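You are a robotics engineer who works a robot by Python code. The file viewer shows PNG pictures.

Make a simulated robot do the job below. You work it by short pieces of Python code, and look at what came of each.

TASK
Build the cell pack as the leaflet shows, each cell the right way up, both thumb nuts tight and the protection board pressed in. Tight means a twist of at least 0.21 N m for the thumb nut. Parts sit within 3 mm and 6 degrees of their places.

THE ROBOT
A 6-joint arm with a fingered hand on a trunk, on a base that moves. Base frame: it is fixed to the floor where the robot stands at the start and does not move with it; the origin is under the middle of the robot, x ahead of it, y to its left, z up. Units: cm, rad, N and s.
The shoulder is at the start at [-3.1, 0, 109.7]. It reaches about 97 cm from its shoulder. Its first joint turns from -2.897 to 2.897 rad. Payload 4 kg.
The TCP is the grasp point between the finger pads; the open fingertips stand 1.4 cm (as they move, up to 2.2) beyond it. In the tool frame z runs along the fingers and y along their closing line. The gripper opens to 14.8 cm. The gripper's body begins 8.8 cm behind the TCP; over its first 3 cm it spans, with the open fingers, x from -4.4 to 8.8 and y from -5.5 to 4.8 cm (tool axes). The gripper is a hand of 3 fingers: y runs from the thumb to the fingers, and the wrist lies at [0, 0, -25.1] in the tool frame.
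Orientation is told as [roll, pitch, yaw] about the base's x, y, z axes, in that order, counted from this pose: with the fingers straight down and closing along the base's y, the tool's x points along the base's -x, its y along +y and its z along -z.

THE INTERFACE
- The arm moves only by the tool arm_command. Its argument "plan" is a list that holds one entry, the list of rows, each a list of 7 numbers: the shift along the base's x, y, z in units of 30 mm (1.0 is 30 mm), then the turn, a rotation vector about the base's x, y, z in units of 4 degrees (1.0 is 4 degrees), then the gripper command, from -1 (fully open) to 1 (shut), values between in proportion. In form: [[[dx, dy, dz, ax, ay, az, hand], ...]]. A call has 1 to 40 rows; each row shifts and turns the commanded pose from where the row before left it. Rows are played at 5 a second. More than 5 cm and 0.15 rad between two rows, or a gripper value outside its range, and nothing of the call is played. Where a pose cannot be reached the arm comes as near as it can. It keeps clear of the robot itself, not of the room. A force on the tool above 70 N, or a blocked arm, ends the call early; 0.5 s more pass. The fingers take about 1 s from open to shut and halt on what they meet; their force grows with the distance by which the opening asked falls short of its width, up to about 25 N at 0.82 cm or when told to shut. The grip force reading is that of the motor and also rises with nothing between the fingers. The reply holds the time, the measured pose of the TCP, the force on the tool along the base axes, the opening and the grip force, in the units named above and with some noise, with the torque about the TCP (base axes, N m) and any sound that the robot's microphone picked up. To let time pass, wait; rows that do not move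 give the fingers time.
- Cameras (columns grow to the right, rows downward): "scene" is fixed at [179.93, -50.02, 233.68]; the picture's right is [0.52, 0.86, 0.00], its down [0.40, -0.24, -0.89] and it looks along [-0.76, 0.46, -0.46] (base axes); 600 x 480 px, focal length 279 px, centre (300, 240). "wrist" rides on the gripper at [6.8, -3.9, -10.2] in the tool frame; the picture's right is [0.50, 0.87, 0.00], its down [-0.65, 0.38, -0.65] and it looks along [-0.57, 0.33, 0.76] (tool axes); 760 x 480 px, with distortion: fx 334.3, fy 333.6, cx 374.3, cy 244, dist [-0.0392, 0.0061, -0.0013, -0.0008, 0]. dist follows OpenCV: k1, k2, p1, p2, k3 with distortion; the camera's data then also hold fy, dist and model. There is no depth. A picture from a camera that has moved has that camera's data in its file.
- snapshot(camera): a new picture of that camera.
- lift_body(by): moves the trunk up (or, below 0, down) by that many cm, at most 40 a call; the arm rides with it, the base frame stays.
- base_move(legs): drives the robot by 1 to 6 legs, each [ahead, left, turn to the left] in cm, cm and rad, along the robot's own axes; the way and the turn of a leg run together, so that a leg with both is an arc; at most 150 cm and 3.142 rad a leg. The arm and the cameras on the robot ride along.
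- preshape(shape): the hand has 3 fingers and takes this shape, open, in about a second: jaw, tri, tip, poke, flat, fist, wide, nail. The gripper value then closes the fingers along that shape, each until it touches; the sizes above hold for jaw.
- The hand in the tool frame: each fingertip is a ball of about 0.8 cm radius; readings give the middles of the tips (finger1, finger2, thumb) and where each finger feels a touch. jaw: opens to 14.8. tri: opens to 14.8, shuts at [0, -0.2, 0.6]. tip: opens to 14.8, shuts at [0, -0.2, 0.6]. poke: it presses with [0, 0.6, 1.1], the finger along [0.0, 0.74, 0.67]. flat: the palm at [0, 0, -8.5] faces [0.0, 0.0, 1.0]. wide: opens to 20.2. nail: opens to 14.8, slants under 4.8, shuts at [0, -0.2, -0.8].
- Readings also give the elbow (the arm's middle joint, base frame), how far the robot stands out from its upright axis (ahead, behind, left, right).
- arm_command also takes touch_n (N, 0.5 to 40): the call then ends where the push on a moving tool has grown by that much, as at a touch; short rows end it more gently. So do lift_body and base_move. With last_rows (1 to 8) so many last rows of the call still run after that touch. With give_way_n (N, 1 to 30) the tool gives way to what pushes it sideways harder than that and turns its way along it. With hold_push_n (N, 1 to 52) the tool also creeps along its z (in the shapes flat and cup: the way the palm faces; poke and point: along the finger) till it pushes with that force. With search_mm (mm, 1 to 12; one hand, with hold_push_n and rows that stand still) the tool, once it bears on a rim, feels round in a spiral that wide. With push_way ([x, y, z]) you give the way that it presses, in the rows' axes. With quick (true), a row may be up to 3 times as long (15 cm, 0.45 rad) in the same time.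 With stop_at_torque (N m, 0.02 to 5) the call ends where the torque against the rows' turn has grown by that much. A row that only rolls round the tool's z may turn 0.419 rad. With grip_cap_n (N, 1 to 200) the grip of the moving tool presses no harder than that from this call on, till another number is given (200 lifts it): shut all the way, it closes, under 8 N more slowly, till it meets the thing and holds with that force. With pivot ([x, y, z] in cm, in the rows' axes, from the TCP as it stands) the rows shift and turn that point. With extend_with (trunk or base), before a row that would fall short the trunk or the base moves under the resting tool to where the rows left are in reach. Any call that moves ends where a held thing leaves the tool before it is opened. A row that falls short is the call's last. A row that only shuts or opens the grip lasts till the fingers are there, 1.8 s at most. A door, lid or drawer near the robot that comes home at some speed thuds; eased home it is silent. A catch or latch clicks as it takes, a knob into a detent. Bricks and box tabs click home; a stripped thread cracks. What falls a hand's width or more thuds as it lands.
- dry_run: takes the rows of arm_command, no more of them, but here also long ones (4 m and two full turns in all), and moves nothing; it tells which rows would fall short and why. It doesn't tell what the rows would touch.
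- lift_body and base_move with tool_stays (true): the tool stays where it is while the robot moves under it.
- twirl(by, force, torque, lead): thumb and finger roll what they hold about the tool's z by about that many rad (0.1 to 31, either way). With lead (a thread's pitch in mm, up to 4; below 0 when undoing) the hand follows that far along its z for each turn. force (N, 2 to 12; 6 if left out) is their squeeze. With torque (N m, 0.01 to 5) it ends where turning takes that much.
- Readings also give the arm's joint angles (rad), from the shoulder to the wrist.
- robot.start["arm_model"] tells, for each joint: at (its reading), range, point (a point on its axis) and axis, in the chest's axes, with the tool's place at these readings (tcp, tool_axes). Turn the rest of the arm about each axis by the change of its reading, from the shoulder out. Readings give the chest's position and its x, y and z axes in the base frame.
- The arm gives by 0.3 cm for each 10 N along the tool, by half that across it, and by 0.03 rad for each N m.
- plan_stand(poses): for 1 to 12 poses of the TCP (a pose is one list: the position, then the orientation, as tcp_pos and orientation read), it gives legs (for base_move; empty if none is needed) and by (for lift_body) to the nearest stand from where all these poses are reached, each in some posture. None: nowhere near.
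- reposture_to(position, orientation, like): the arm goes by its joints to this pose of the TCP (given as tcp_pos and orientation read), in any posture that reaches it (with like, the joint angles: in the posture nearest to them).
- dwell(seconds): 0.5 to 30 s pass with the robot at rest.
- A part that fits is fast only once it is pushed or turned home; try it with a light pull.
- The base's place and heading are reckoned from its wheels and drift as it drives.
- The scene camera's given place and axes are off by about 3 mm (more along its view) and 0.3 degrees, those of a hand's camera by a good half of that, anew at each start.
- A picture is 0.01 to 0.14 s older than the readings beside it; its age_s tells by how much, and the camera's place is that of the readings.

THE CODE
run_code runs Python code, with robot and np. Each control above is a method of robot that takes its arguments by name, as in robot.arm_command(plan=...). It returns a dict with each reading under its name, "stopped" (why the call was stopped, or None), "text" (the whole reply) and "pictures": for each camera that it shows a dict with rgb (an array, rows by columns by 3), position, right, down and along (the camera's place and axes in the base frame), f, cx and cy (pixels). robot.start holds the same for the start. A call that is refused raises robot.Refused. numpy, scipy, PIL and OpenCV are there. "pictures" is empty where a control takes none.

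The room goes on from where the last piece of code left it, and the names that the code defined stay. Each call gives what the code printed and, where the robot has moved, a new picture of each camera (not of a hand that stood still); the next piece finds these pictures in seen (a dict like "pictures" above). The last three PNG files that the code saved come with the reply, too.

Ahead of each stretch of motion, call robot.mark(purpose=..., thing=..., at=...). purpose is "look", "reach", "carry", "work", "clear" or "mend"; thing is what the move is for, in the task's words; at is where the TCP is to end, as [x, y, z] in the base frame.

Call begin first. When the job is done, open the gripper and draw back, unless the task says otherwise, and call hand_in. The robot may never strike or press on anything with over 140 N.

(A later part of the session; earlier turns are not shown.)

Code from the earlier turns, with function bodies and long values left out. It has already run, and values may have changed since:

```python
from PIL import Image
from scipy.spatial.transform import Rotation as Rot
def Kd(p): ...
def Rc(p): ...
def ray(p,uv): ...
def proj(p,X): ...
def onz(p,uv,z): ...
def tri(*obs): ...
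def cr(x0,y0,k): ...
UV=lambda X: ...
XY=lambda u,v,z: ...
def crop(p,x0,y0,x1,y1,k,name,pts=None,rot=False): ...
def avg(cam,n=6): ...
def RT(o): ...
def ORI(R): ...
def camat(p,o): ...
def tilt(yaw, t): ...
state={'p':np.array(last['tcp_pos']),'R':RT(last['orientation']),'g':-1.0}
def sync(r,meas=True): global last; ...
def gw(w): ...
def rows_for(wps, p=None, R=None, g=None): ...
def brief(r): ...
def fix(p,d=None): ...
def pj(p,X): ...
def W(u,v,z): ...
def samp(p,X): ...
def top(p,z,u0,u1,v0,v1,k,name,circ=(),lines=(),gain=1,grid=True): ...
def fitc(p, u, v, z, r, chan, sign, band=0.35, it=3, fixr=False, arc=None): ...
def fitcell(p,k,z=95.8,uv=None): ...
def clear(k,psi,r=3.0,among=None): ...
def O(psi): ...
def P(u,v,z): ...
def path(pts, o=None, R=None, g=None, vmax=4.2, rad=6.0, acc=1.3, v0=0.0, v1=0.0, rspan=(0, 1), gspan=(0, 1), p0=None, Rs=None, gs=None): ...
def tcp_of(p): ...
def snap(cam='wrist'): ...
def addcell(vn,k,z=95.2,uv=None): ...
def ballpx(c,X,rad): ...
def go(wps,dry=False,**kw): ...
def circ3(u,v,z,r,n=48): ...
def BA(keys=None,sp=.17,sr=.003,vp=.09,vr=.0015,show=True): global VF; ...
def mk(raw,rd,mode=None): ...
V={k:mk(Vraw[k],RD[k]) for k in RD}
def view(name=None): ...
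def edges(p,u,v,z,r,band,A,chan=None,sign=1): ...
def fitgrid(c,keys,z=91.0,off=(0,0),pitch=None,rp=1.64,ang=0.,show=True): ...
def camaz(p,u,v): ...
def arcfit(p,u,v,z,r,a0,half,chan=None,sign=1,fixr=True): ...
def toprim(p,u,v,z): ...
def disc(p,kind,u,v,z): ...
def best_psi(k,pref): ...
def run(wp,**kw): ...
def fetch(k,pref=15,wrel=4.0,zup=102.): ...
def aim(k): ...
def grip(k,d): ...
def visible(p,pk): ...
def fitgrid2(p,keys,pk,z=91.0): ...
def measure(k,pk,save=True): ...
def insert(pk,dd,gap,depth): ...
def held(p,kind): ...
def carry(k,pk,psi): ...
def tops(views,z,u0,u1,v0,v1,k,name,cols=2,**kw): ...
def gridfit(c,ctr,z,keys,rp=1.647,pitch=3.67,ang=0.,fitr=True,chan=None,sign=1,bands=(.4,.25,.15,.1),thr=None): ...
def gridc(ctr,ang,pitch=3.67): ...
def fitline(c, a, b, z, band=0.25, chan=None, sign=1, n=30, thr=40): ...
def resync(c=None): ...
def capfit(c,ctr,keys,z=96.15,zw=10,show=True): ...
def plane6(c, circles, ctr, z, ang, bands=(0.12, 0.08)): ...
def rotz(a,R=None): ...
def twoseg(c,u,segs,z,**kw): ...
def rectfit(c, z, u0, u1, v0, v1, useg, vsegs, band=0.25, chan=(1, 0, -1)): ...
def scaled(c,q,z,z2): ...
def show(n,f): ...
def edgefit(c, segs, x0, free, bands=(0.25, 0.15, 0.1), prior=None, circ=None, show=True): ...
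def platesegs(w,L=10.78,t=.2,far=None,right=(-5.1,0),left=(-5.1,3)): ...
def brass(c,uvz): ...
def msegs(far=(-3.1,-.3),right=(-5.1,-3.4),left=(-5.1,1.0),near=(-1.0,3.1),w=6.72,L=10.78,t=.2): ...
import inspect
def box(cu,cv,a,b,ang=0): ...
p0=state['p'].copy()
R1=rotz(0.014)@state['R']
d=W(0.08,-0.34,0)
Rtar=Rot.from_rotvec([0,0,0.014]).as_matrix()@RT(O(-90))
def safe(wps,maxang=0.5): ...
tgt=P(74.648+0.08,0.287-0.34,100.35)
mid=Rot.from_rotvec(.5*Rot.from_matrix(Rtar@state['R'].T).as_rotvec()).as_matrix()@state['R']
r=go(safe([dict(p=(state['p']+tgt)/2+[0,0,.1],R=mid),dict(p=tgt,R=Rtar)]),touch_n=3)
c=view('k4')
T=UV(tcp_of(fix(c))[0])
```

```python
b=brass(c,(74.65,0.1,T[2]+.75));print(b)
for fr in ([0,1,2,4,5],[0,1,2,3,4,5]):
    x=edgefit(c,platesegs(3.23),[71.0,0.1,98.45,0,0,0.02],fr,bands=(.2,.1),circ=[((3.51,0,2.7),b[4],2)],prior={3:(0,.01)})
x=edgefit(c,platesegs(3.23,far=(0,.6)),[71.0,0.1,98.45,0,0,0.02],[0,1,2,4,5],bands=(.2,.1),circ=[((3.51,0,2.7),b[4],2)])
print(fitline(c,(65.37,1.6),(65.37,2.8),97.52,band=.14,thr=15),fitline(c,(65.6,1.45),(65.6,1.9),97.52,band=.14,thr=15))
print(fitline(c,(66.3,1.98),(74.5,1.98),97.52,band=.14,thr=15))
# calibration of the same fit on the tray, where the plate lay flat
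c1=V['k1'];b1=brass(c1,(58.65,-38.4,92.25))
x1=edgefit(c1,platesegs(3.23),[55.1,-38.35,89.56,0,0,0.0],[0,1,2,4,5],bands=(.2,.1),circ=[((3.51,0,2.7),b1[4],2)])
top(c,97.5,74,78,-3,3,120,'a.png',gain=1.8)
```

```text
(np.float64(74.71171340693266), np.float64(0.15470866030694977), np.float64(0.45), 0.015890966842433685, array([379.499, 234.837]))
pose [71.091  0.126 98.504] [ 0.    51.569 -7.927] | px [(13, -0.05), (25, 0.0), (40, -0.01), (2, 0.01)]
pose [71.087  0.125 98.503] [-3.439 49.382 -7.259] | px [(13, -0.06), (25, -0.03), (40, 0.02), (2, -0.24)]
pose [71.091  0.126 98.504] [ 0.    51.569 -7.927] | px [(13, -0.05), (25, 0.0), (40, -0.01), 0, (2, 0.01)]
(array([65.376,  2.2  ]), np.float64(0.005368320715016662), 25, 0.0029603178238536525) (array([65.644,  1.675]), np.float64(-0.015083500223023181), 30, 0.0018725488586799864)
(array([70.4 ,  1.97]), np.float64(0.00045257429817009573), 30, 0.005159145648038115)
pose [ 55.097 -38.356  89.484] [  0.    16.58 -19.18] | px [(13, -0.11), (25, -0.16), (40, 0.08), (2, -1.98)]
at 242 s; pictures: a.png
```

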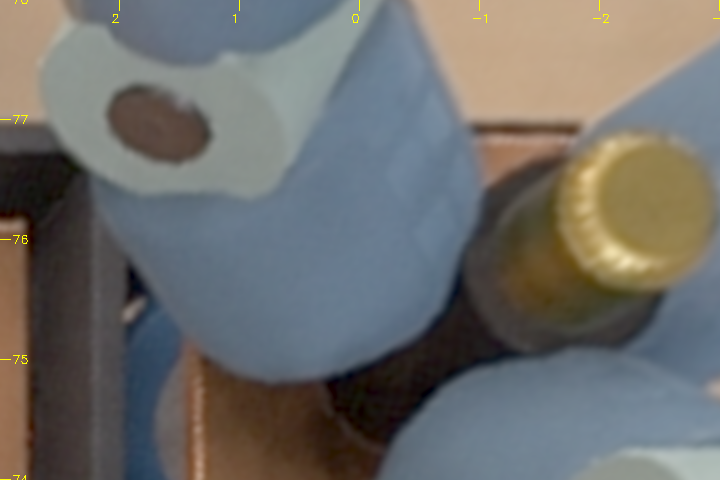

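```python
robot.mark(purpose='carry',thing='plate with black post',at=list(P(74.7,0.05,98.87)))
p0=state['p'].copy();d=W(0.09,0.08,0)
r=go(safe([dict(p=p0+d+[0,0,-.3]),dict(p=p0+d+[0,0,-.6]),dict(p=p0+d+[0,0,-.9]),dict(p=p0+d+[0,0,-1.2]),dict(p=p0+d+[0,0,-1.45])]),touch_n=2)
c=view('k5');T=UV(tcp_of(fix(c))[0]);print(T,c['tips'])
b=brass(c,(74.75,0.2,T[2]+.75));print(b)
x=edgefit(c,platesegs(3.23),[71.17,0.2,T[2]-1.83,0,0.04,0.0],[0,1,2,4,5],bands=(.15,.1),circ=[((3.51,0,2.7),b[4],2)])
top(c,97.5,63,79,-4,8,50,'a.png',gain=1.8)
```

```text
t 243.0 tcp [72.76, 17.5, 98.92] uv [74.835  0.077 98.92 ] o [-0.005, -0.003, -1.317] F [0.0, 0.8, -1.0] T [-0.01, -0.05, 0.01] w 0.98 gf 16.4 stop None
  tips [[1.24, 0.66, 0.65], [-0.97, 0.61, 0.62], [-0.05, -1.0, 0.44]] q [-0.173, 1.072, 0.0, 0.689, -0.014, 1.318, 0.04] {'touch': [[0.73, 0.4, 0.57], [-0.51, 0.43, 0.58], [0.13, -0.46, 0.56]]}
  err [0.017 0.05  0.02 ]
[74.794  0.078 98.929] [[ 1.24  0.66  0.65]
 [-0.97  0.61  0.62]
 [-0.05 -1.    0.44]]
(np.float64(74.88875897997643), np.float64(0.29902892097539946), np.float64(0.45), 0.009594773718359983, array([379.007, 234.419]))
pose [71.204 -0.017 96.782] [  0.    65.64 -25.31] | px [(13, -0.3), (25, -0.15), (40, 0.08), (2, -5.95)]
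at 243 s; pictures: scene, wrist, a.png
```

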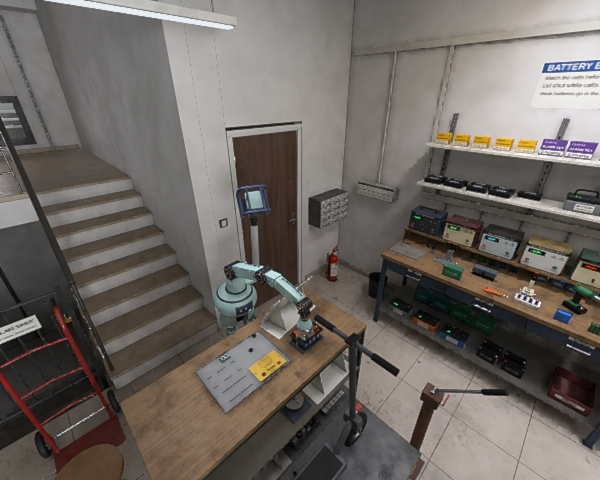

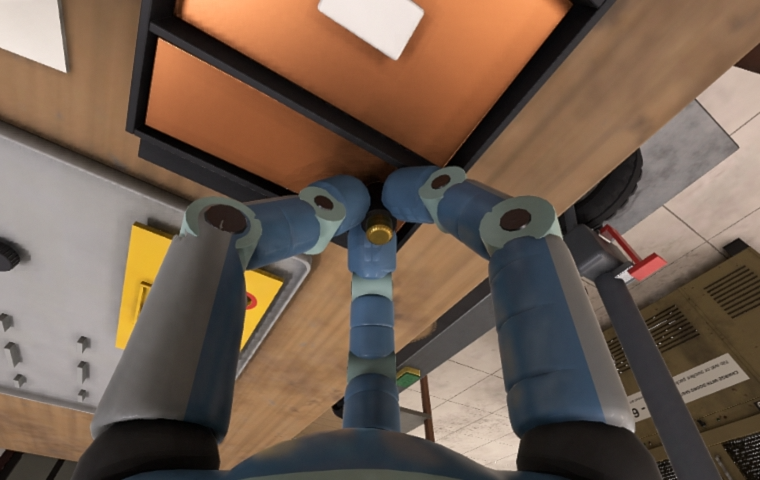

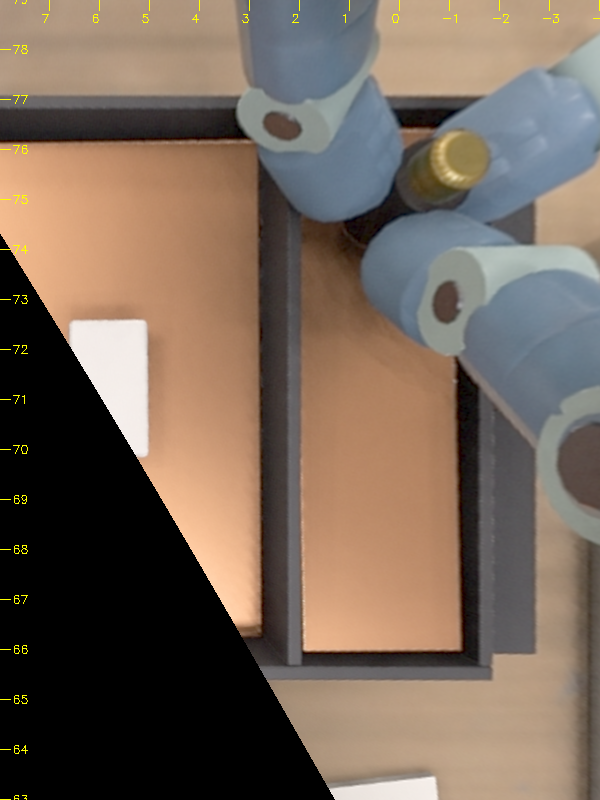

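```python
out=[]
for k,cc in V.items():
    if 'dist' not in cc: continue
    p=fix(cc);X=W(72.6,-25.1,90.5);Y=(X-p['position'])@Rc(p).T
    q=pj(p,X)
    if Y[2]>0 and abs(Y[0]/Y[2])<1.2 and abs(Y[1]/Y[2])<.8 and 0<q[0]<760 and 0<q[1]<480:
        out.append((k,np.round(np.linalg.norm(Y),1),np.round(q),np.round(UV(p['position']),1)))
for o in out: print(o)
print(list(V.keys()))
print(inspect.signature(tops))
```

```text
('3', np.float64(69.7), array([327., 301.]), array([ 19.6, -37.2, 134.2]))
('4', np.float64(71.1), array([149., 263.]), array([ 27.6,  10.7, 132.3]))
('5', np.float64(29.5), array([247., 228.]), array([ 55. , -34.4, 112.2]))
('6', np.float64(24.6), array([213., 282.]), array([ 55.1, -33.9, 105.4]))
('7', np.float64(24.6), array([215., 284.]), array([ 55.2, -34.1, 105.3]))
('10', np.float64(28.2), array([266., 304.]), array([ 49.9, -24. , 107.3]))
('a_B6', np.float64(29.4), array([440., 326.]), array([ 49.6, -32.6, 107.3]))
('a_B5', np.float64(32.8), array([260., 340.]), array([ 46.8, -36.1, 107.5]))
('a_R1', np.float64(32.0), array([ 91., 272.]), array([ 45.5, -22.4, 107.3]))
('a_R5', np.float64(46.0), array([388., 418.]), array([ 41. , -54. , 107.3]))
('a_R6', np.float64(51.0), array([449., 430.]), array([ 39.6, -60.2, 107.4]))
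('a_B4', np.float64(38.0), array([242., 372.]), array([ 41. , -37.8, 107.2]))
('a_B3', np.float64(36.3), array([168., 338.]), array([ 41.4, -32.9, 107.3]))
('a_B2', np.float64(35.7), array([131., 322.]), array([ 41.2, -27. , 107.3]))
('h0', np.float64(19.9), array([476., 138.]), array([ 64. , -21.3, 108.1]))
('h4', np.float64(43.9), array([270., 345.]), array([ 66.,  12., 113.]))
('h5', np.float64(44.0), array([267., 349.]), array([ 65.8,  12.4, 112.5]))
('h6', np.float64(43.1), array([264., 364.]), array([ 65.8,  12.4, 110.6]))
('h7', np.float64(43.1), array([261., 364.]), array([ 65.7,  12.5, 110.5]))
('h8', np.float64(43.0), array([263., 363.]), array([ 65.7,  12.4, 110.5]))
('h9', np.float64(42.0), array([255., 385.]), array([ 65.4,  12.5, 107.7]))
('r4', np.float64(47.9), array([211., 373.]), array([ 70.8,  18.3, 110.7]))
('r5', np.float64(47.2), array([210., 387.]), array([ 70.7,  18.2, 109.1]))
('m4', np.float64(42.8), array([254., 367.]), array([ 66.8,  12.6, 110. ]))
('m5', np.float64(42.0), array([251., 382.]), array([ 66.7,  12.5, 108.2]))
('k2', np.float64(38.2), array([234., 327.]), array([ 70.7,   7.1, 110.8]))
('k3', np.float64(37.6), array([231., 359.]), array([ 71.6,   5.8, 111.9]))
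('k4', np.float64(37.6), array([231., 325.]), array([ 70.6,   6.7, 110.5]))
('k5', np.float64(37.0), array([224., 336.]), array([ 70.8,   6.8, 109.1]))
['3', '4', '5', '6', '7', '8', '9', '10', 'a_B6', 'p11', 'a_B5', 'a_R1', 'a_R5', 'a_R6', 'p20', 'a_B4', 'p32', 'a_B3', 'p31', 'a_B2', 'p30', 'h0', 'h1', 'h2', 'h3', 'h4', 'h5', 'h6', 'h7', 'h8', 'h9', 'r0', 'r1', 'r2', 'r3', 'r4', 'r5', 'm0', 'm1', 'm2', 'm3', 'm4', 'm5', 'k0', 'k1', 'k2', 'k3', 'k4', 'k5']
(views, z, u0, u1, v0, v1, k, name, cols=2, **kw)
at 243 s; pictures: none, as the robot has not moved
```

```python
tops([V['5'],V['6'],V['10'],V['a_B6']],89.6,60,78,-37,-13,28,'a.png',cols=2)
Image.fromarray(V['h0']['rgb']).resize((1520,960),Image.BICUBIC).save('b.png')
Image.fromarray(V['6']['rgb']).resize((1520,960),Image.BICUBIC).save('c.png')
```

```text
at 243 s; pictures: a.png, b.png, c.png
```

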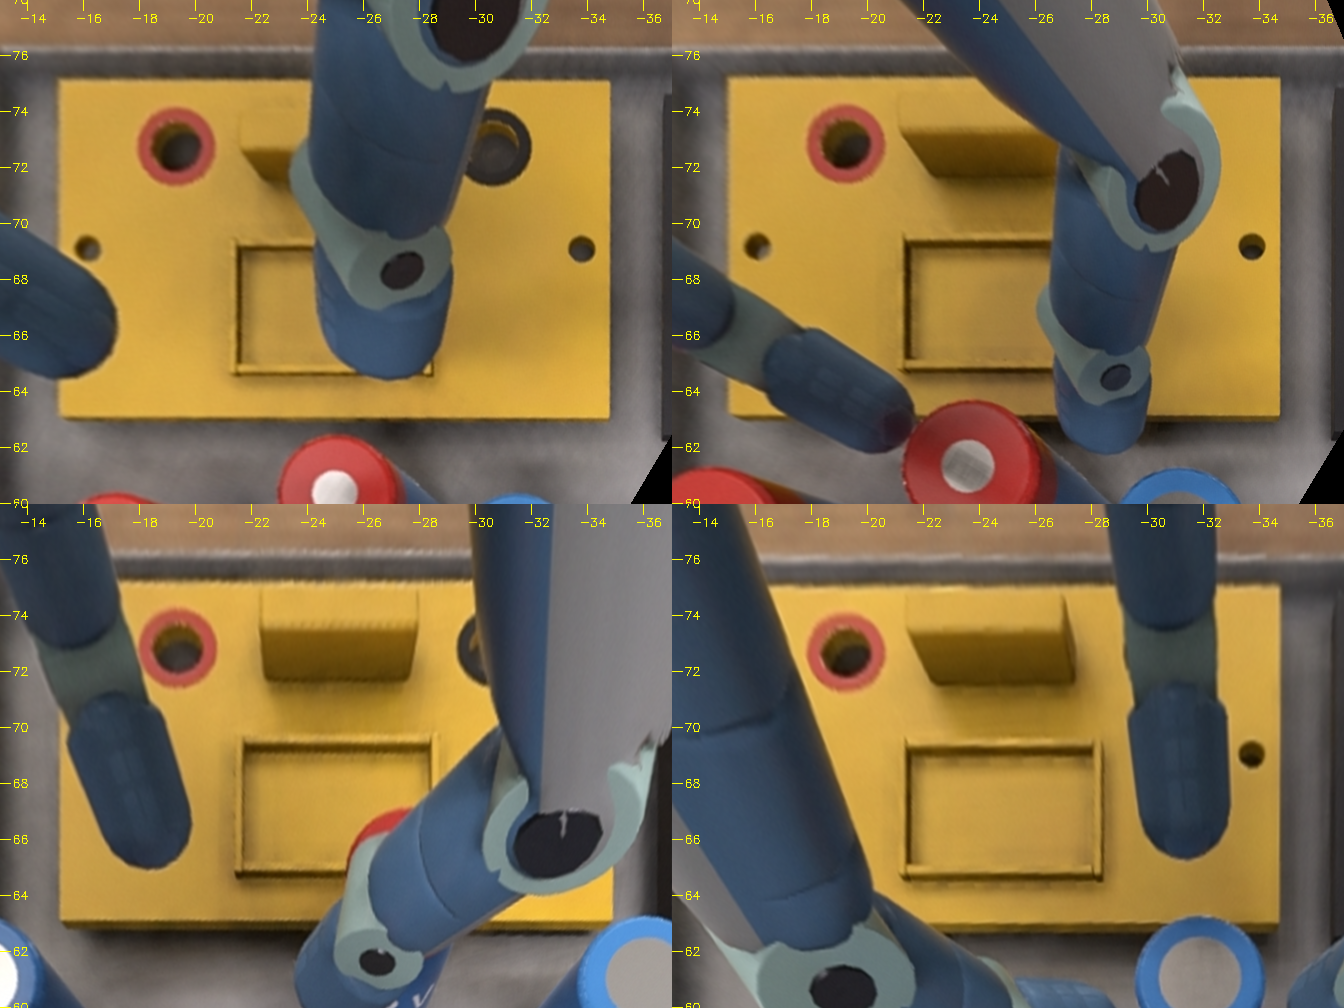

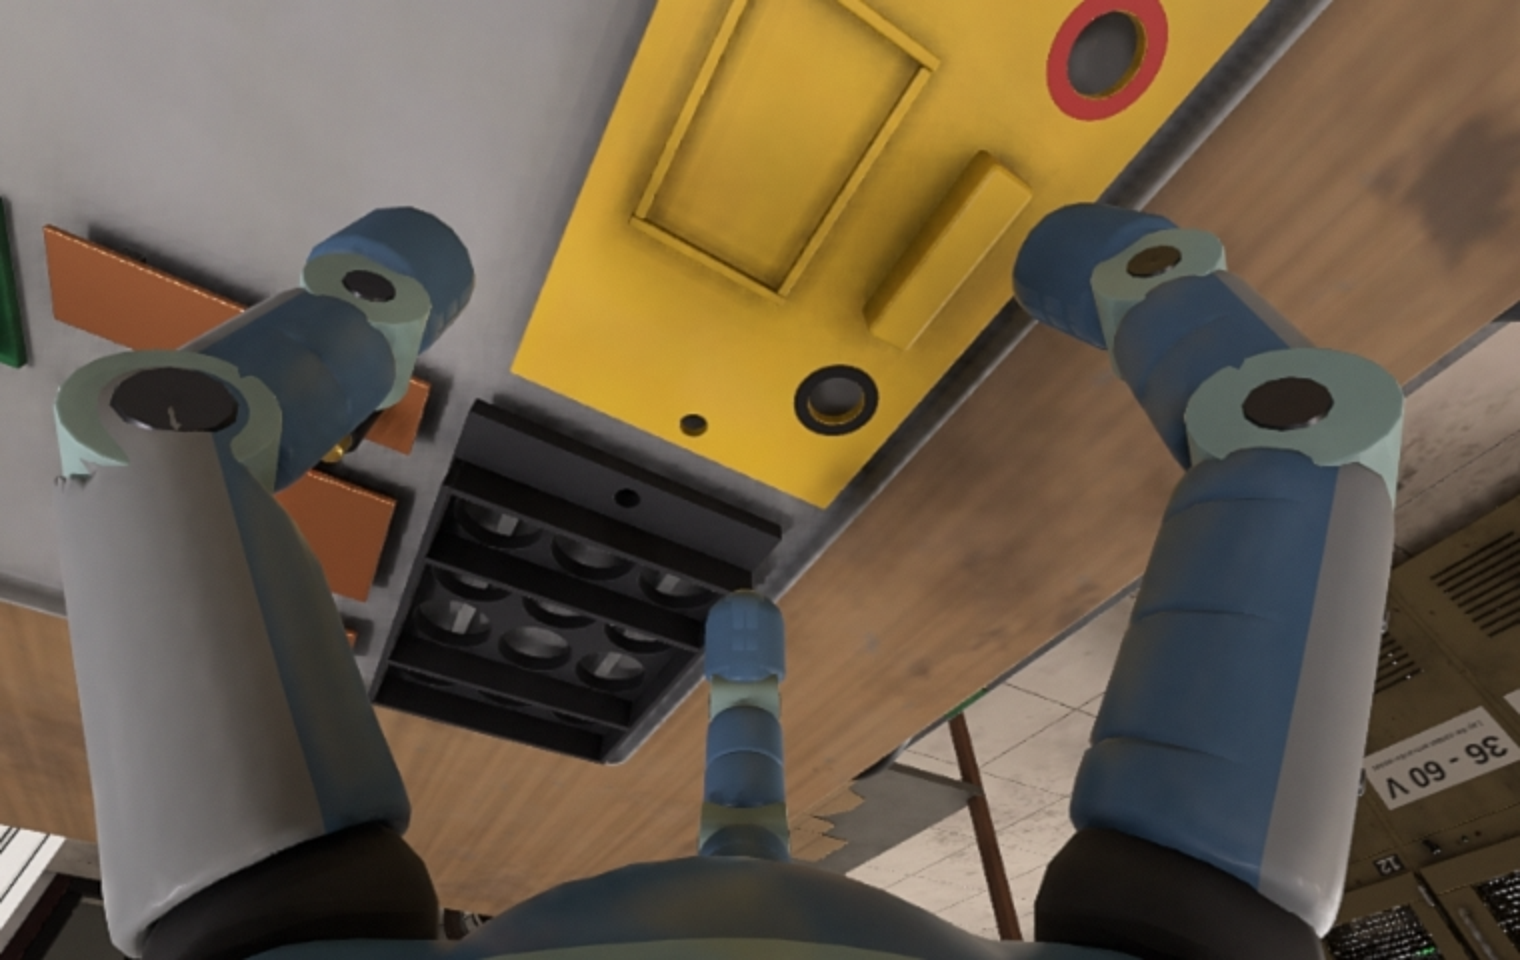

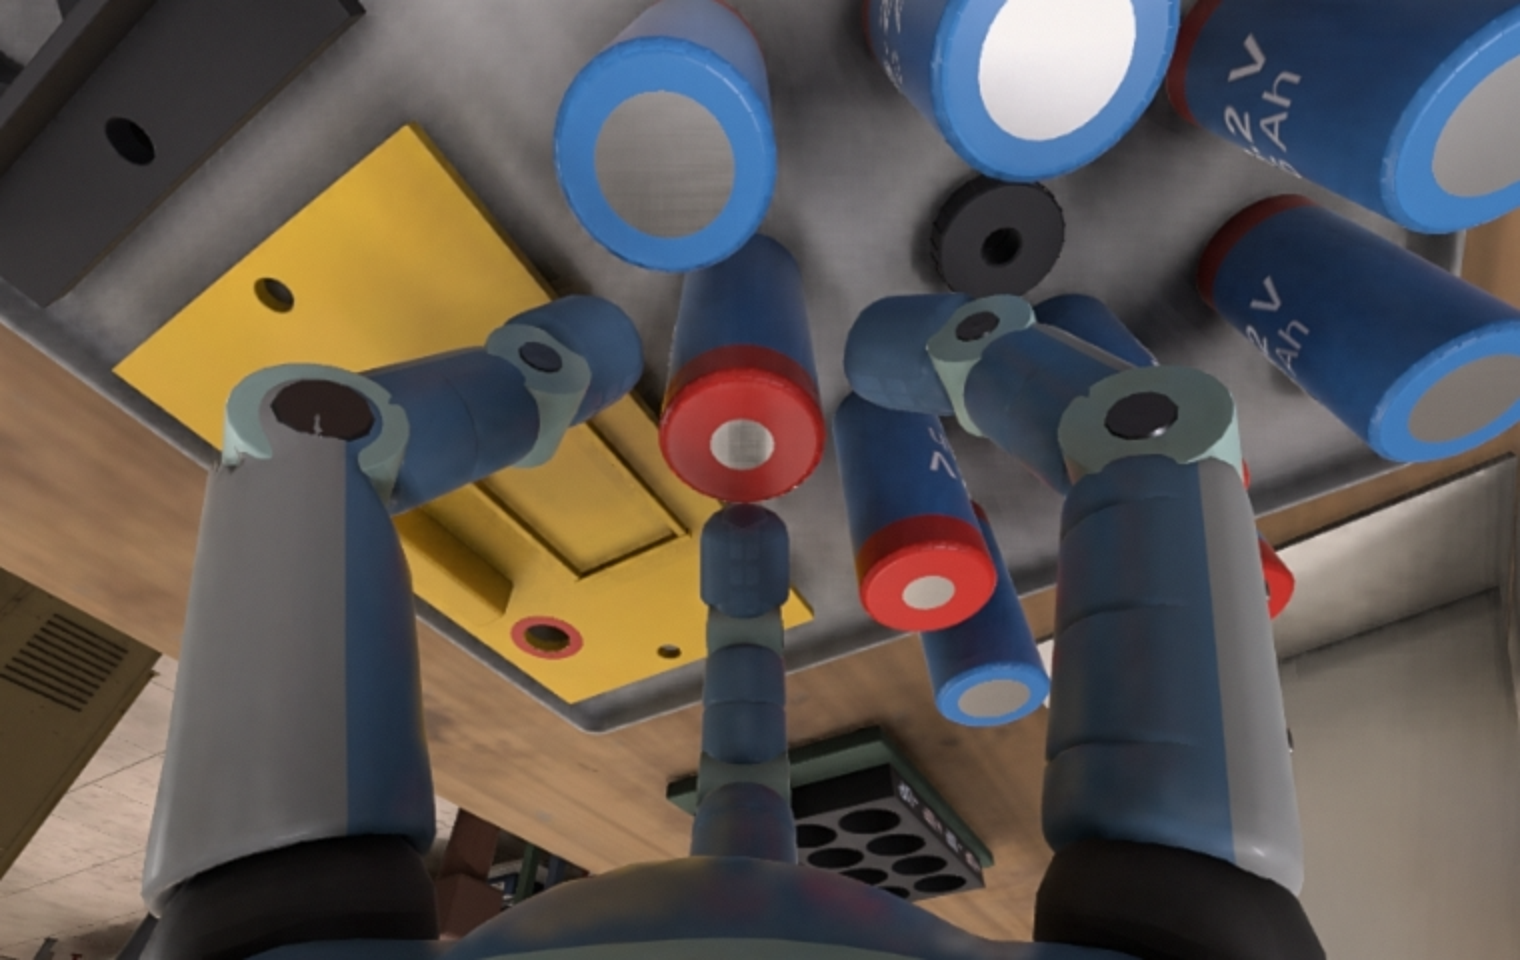

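```python
p=fix(V['h0'])
hp=lambda x,y:np.array([(x+.5)/2-.5,(y+.5)/2-.5])
for nm,q in [('bot NL',(983,150)),('bot NR',(865,315))]: print(nm,UV(onz(p,hp(*q),89.6)))
for z in (90.9,91.0,91.1,91.2,91.3):
    print(z,[np.round(UV(onz(p,hp(*q),z))[:2],2) for q in [(998,166),(1033,193),(871,335),(905,350)]])
for z in (89.6,89.9):
    print(z,'recess outer',[np.round(UV(onz(p,hp(*q),z))[:2],2) for q in [(941,62),(782,305),(630,222)]])
for nm,(u,v,rr) in dict(red=(72.6,-19.4,1.39),blk=(72.6,-30.7,1.39)).items(): print(nm,fitc(V['h0'],u,v,89.6,rr,(0,1,0),-1,band=.25))
print(fitc(V['h0'],68.96,-33.9,89.6,.47,(1,1,0),-1,band=.2))
top(V['h0'],89.6,61,77,-36,-16,55,'a.png')
top(V['h0'],91.15,68,76,-30,-20,100,'b.png')
```

```text
bot NL [ 71.471 -22.239  89.6  ]
bot NR [ 71.573 -27.511  89.6  ]
90.9 [array([ 71.51, -22.26]), array([ 72.71, -22.29]), array([ 71.55, -27.49]), array([ 72.7 , -27.39])]
91.0 [array([ 71.46, -22.26]), array([ 72.66, -22.28]), array([ 71.51, -27.45]), array([ 72.64, -27.35])]
91.1 [array([ 71.42, -22.25]), array([ 72.6 , -22.28]), array([ 71.46, -27.42]), array([ 72.59, -27.32])]
91.2 [array([ 71.37, -22.24]), array([ 72.55, -22.27]), array([ 71.42, -27.38]), array([ 72.54, -27.28])]
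91.3 [array([ 71.33, -22.24]), array([ 72.5 , -22.27]), array([ 71.37, -27.35]), array([ 72.49, -27.24])]
89.6 recess outer [array([ 69.26, -21.26]), array([ 69.25, -28.48]), array([ 64.37, -28.46])]
89.9 recess outer [array([ 69.17, -21.26]), array([ 69.16, -28.36]), array([ 64.36, -28.34])]
red (np.float64(72.58315084259698), np.float64(-19.143331358720065), np.float64(1.4038703334704423), 0.0025942051908462993, array([552.778,  27.755]))
blk (np.float64(72.56895344674113), np.float64(-30.49945679163372), np.float64(1.394378492533524), 0.004131401653628464, array([417.572, 200.434]))
(np.float64(68.92745847133345), np.float64(-33.6811622936332), np.float64(0.4643190071605422), 0.004087362370456871, array([346.294, 212.257]))
at 243 s; pictures: a.png, b.png
```

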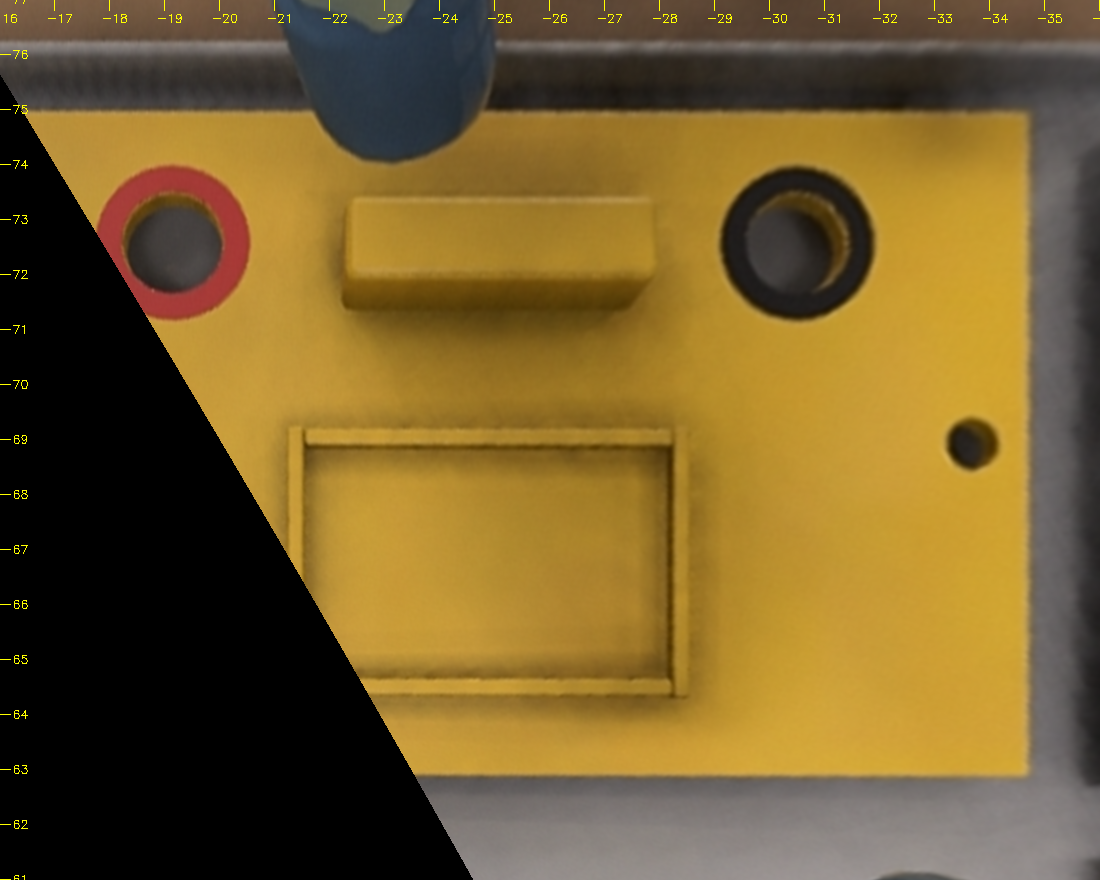

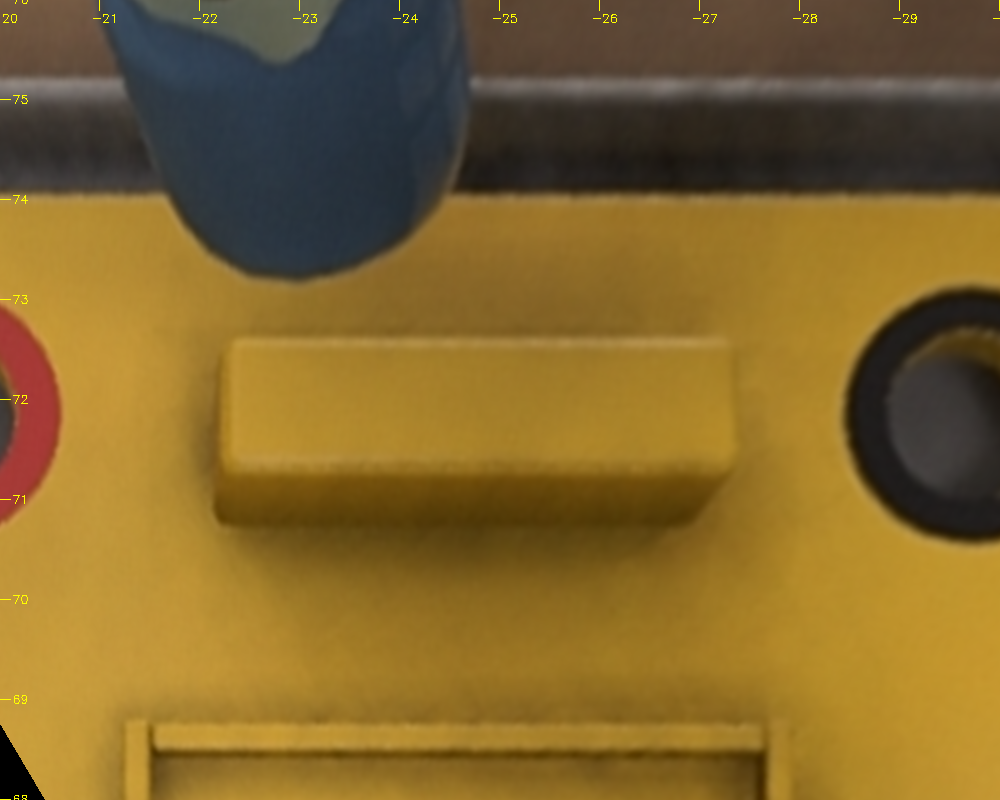

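```python
robot.mark(purpose='clear',thing='plate with black post',at=list(P(74.5,-0.6,102.4)))
p0=state['p'].copy();s=UV(p0)
r=go(safe([dict(g=gw(2.3)),dict(n=1),dict(p=P(s[0],s[1],s[2]+.8)),dict(p=P(s[0],s[1],s[2]+2.2)),dict(p=P(74.5,-0.6,102.4),o=O(-90))]))
c=view('k6');T=UV(tcp_of(fix(c))[0]);print(T,c['tips'])
top(c,96.3,63,79,-5,10,50,'a.png',gain=1.6)
print(brass(c,(74.7,0.2,99.0)))
```

```text
t 245.1 tcp [72.51, 16.79, 102.33] uv [ 74.426  -0.555 102.33 ] o [-0.003, -0.002, -1.333] F [-0.1, 0.3, 0.4] T [-0.01, -0.02, 0.01] w 2.37 gf 0.0 stop None
  tips [[1.71, 0.94, 0.62], [-1.74, 0.99, 0.55], [0.02, -1.89, 0.43]] q [-0.164, 1.021, 0.0, 0.689, -0.012, 1.367, 0.047] {}
  err [-0.074  0.045 -0.07 ]
[ 74.36   -0.608 102.345] [[ 1.71  0.94  0.62]
 [-1.74  0.99  0.55]
 [ 0.02 -1.89  0.43]]
(np.float64(74.83275454063461), np.float64(0.20773278289507655), np.float64(0.45), 0.016225873302725763, array([392.325, 171.528]))
at 245 s; pictures: scene, wrist, a.png
```

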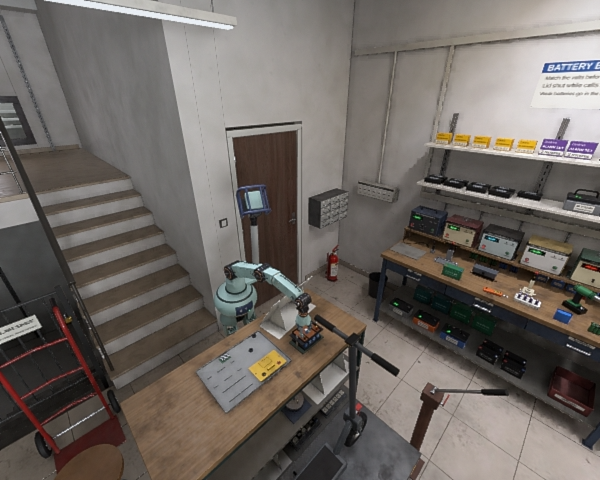

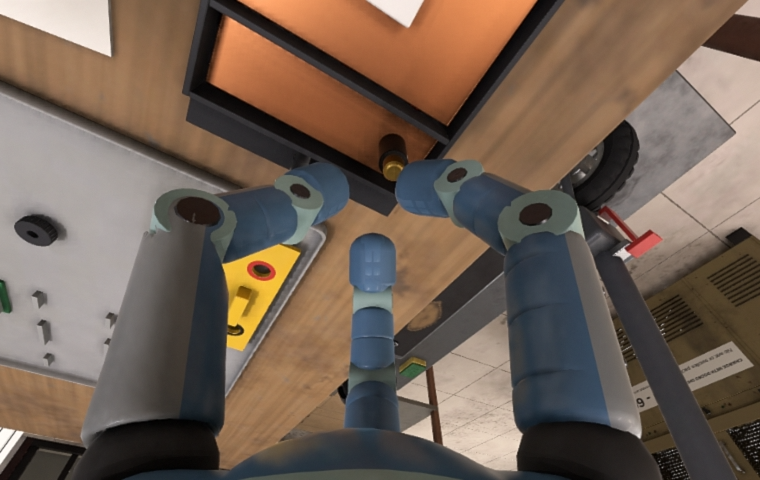

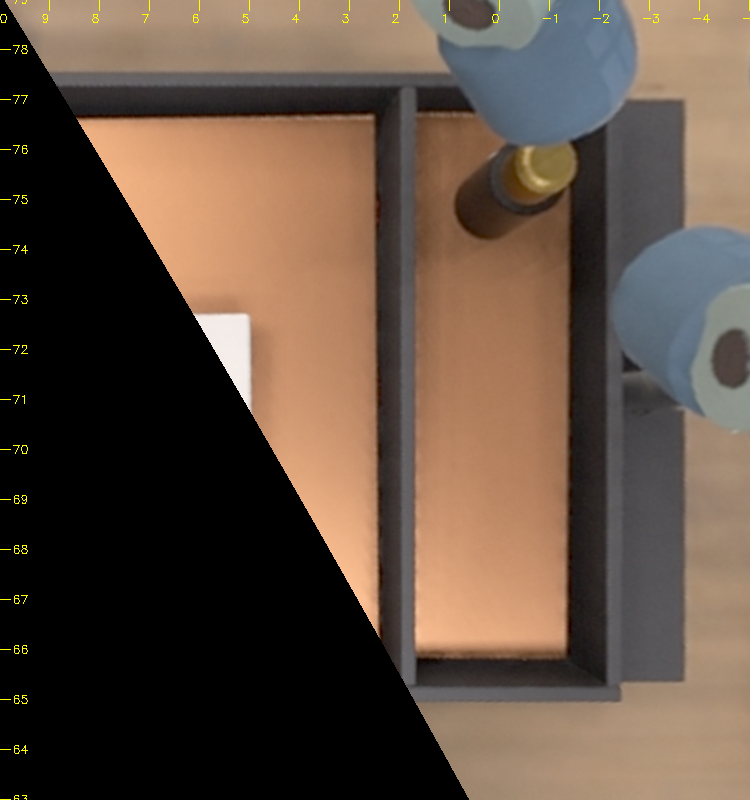

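```python
robot.mark(purpose='reach',thing='cover',at=list(P(72.6,-24.82,91.2)))
wp=path([P(73.8,-9,101.6),P(72.6,-24.82,97.0),P(72.6,-24.82,93.4)],o=O(-90),g=gw(3.8),vmax=4.0,rad=4.0,acc=1.2)
for w in wp: print(np.round(UV(w['p']),1),end=' ')
r=run(safe(wp))
c=view('c0');T=UV(tcp_of(fix(c))[0]);print(T,c['tips'])
top(c,89.6,61,77,-36,-16,45,'a.png')
top(c,91.05,68,76,-30,-20,80,'b.png')
```

```text
[ 74.4  -1.4 102.3] [ 74.3  -3.4 102.1] [ 74.   -6.6 101.8] [ 73.7 -10.5 101.1] [ 73.4 -14.3 100.1] [ 73.1 -18.1  99. ] [ 72.8 -21.8  97.8] [ 72.6 -24.2  95.9] [ 72.6 -24.8  94.1] [ 72.6 -24.8  93.4] t 247.6 tcp [76.34, -7.12, 93.42] uv [ 72.584 -24.7    93.42 ] o [-0.003, -0.002, -1.333] F [-0.1, -0.1, 0.5] T [-0.01, -0.03, -0.01] w 3.84 gf 0.0 stop None
  tips [[2.25, 1.3, 0.67], [-2.29, 1.47, 0.61], [-0.04, -2.77, 0.6]] q [0.185, 1.183, 0.0, 0.618, 0.01, 1.276, -0.305] {}
  err [-0.016  0.12   0.02 ]
[ 72.585 -24.73   93.382] [[ 2.25  1.3   0.67]
 [-2.29  1.47  0.61]
 [-0.04 -2.77  0.6 ]]
at 248 s; pictures: scene, wrist, a.png, b.png
```

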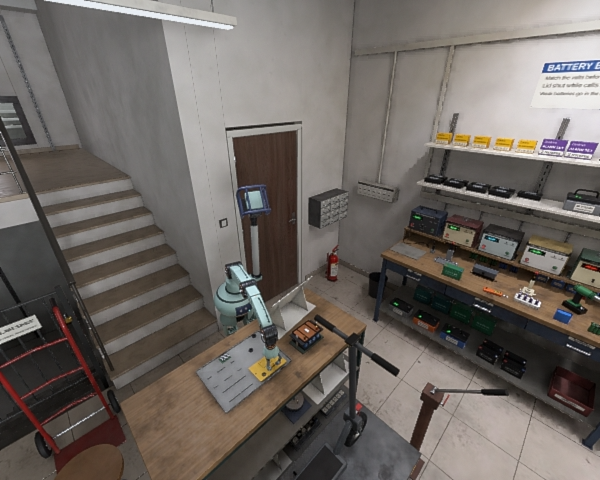

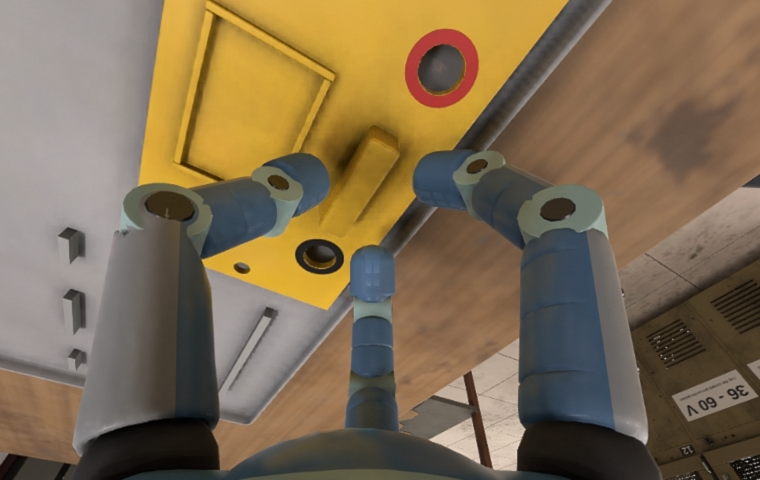

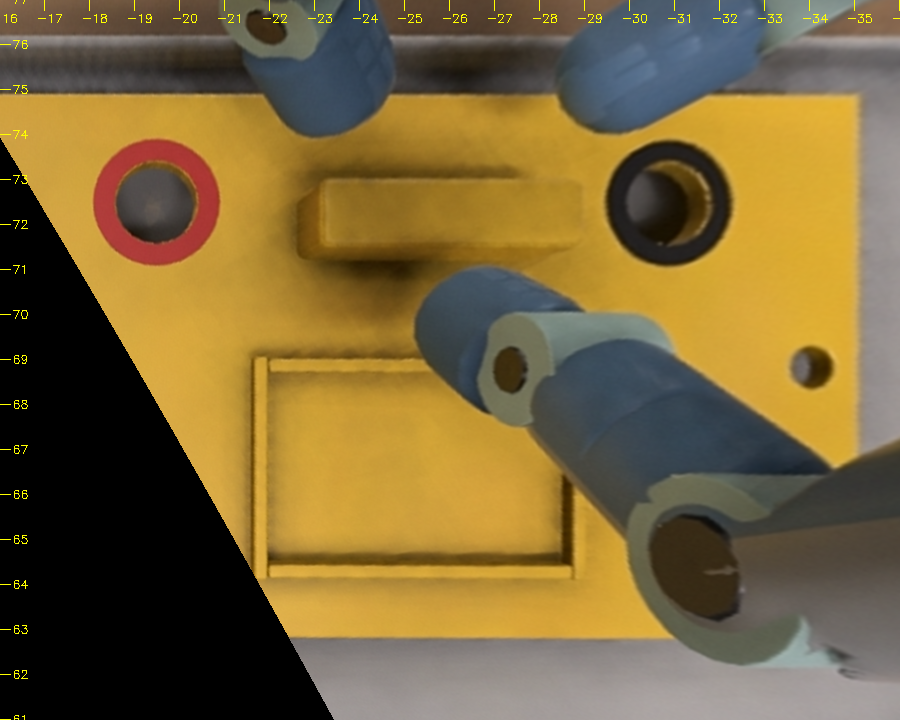

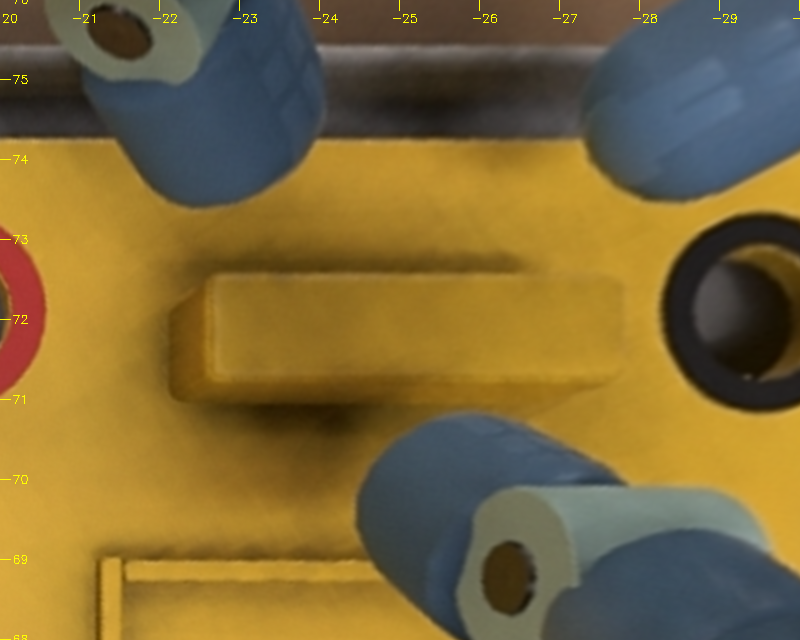

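```python
print(fitc(c,72.5,-19.5,89.65,1.39,(0,1,0),-1,band=.2),fitc(c,72.5,-30.9,89.65,1.39,(0,1,0),-1,band=.2),fitc(c,68.85,-34.05,89.65,.47,(1,1,0),-1,band=.2))
p0=state['p'].copy();d=W(72.45-T[0],-25.2-T[1],0);dz=91.15-93.42
r=go(safe([dict(p=p0+d*.8+[0,0,-.5]),dict(p=p0+d+[0,0,-1.1]),dict(p=p0+d+[0,0,-1.6]),dict(p=p0+d+[0,0,-1.95]),dict(p=p0+d+[0,0,dz])]),touch_n=2)
if r['stopped']: sync(r)
c=view('c1');T=UV(tcp_of(fix(c))[0]);print(T,c['tips'])
```

```text
(np.float64(72.49106627997033), np.float64(-19.473153627046507), np.float64(1.400897281729914), 0.0019540279972215524, array([441.065,  70.462])) (np.float64(72.46707146181505), np.float64(-30.816129782526176), np.float64(1.393783674911261), 0.0038433537781674687, array([319.212, 257.005])) (np.float64(68.8344867734481), np.float64(-33.97676617055957), np.float64(0.47125099232770407), 0.004254025995093252, array([241.454, 267.811]))
t 249.5 tcp [76.27, -7.56, 91.3] uv [ 72.413 -25.111  91.3  ] o [-0.003, -0.002, -1.333] F [0.6, -0.4, 1.3] T [-0.01, 0.02, 0.0] w 3.67 gf 0.0 stop stopped in row 5: the force on the tool changed by as much as was asked; the commanded pose now lies on the row's line, as far along as the tool got
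  tips [[2.25, 1.3, 0.67], [-2.29, 1.47, 0.61], [-0.04, -2.77, 0.6]] q [0.192, 1.211, 0.0, 0.62, 0.01, 1.244, -0.312] {'touch': [None, [-2.21, 1.46, 1.52], [0.12, -2.84, 1.51]]}
  err [0. 0. 0.]
[ 72.38  -25.155  91.314] [[ 2.25  1.3   0.67]
 [-2.29  1.47  0.61]
 [-0.04 -2.77  0.6 ]]
at 249 s; pictures: scene, wrist
```

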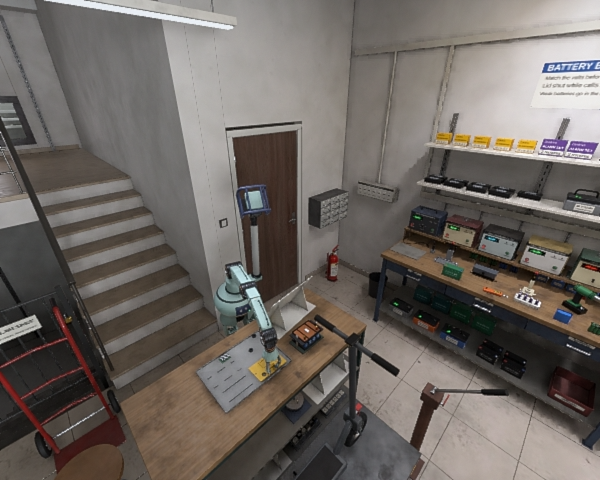

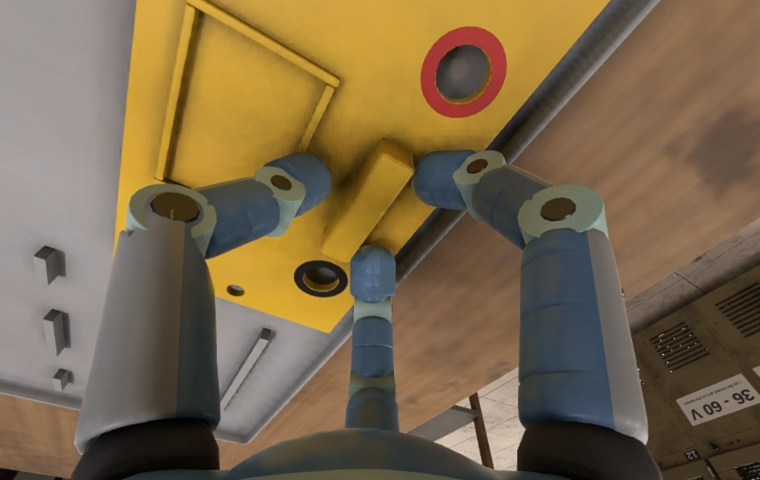

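```python
def covpts(c,z,cu,cv,ang=0,band=.25):
    R=np.array([[np.cos(ang),-np.sin(ang)],[np.sin(ang),np.cos(ang)]]);f=lambda q:np.array([cu,cv])+R@np.array(q)
    a=fitc(c,*f((3.63,5.65)),z,1.39,(0,1,0),-1,band=band);b=fitc(c,*f((3.63,-5.65)),z,1.39,(0,1,0),-1,band=band);h=fitc(c,*f((0,-8.78)),z,.46,(1,1,0),-1,band=band)
    return a,b,h
for cc,nm in((V['c0'],'c0'),(V['c1'],'c1')):
  for z in (89.6,89.7,89.8):
    a,b,h=covpts(cc,z,68.83,-25.15);m=(np.array(a[:2])+b[:2])/2
    print(nm,z,np.round(a[:3],3),np.round(b[:3],3),np.round(h[:3],3),'mid',m,'half',(a[1]-b[1])/2,'hole',h[0]-m[0],h[1]-m[1])
r=go([dict(g=1),dict(n=2)],grip_cap_n=16)
c=view('c2');T=UV(tcp_of(fix(c))[0]);print(T,c['tips'])
top(c,89.75,61,77,-36,-16,45,'a.png')
```

```text
c0 89.6 [ 72.505 -19.479   1.406] [ 72.481 -30.863   1.399] [ 68.835 -34.034   0.473] mid [ 72.493 -25.171] half 5.691953986230592 hole -3.6578591122776203 -8.863677670491796
c0 89.7 [ 72.477 -19.467   1.396] [ 72.454 -30.77    1.389] [ 68.834 -33.919   0.469] mid [ 72.466 -25.119] half 5.6512134307726924 hole -3.631683078200197 -8.800219307297436
c0 89.8 [ 72.45  -19.456   1.386] [ 72.427 -30.677   1.379] [ 68.833 -33.803   0.466] mid [ 72.439 -25.066] half 5.610472843692664 hole -3.6055069909590145 -8.736760855174175
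c1 89.6 [ 72.442 -19.421   1.406] [ 72.426 -30.795   1.402] [ 68.781 -33.96    0.471] mid [ 72.434 -25.108] half 5.687208203178372 hole -3.653035085013869 -8.851362913835153
c1 89.7 [ 72.409 -19.412   1.395] [ 72.393 -30.691   1.39 ] [ 68.778 -33.828   0.467] mid [ 72.401 -25.051] half 5.639449209095858 hole -3.6223498552456164 -8.777026636666815
c1 89.8 [ 72.376 -19.403   1.383] [ 72.36  -30.586   1.378] [ 68.776 -33.697   0.463] mid [ 72.368 -24.994] half 5.591690572767256 hole -3.5916647229378924 -8.702691034516562
t 250.6 tcp [76.3, -7.52, 91.32] uv [ 72.452 -25.079  91.32 ] o [-0.003, -0.002, -1.333] F [0.9, 1.2, 1.5] T [0.02, 0.02, -0.06] w 1.77 gf 0.1 stop None
  tips [[1.52, 0.94, 0.72], [-1.6, 0.94, 0.59], [0.05, -1.84, 0.57]] q [0.192, 1.213, 0.0, 0.618, 0.012, 1.248, -0.312] {'touch': [[1.55, 0.3, 1.05], [-1.66, 0.15, 0.55], [-0.03, -1.67, 1.17]]}
  err [0.038 0.032 0.02 ]
[ 72.419 -25.121  91.338] [[ 1.52  0.94  0.72]
 [-1.6   0.94  0.59]
 [ 0.05 -1.84  0.57]]
at 251 s; pictures: scene, wrist, a.png
```

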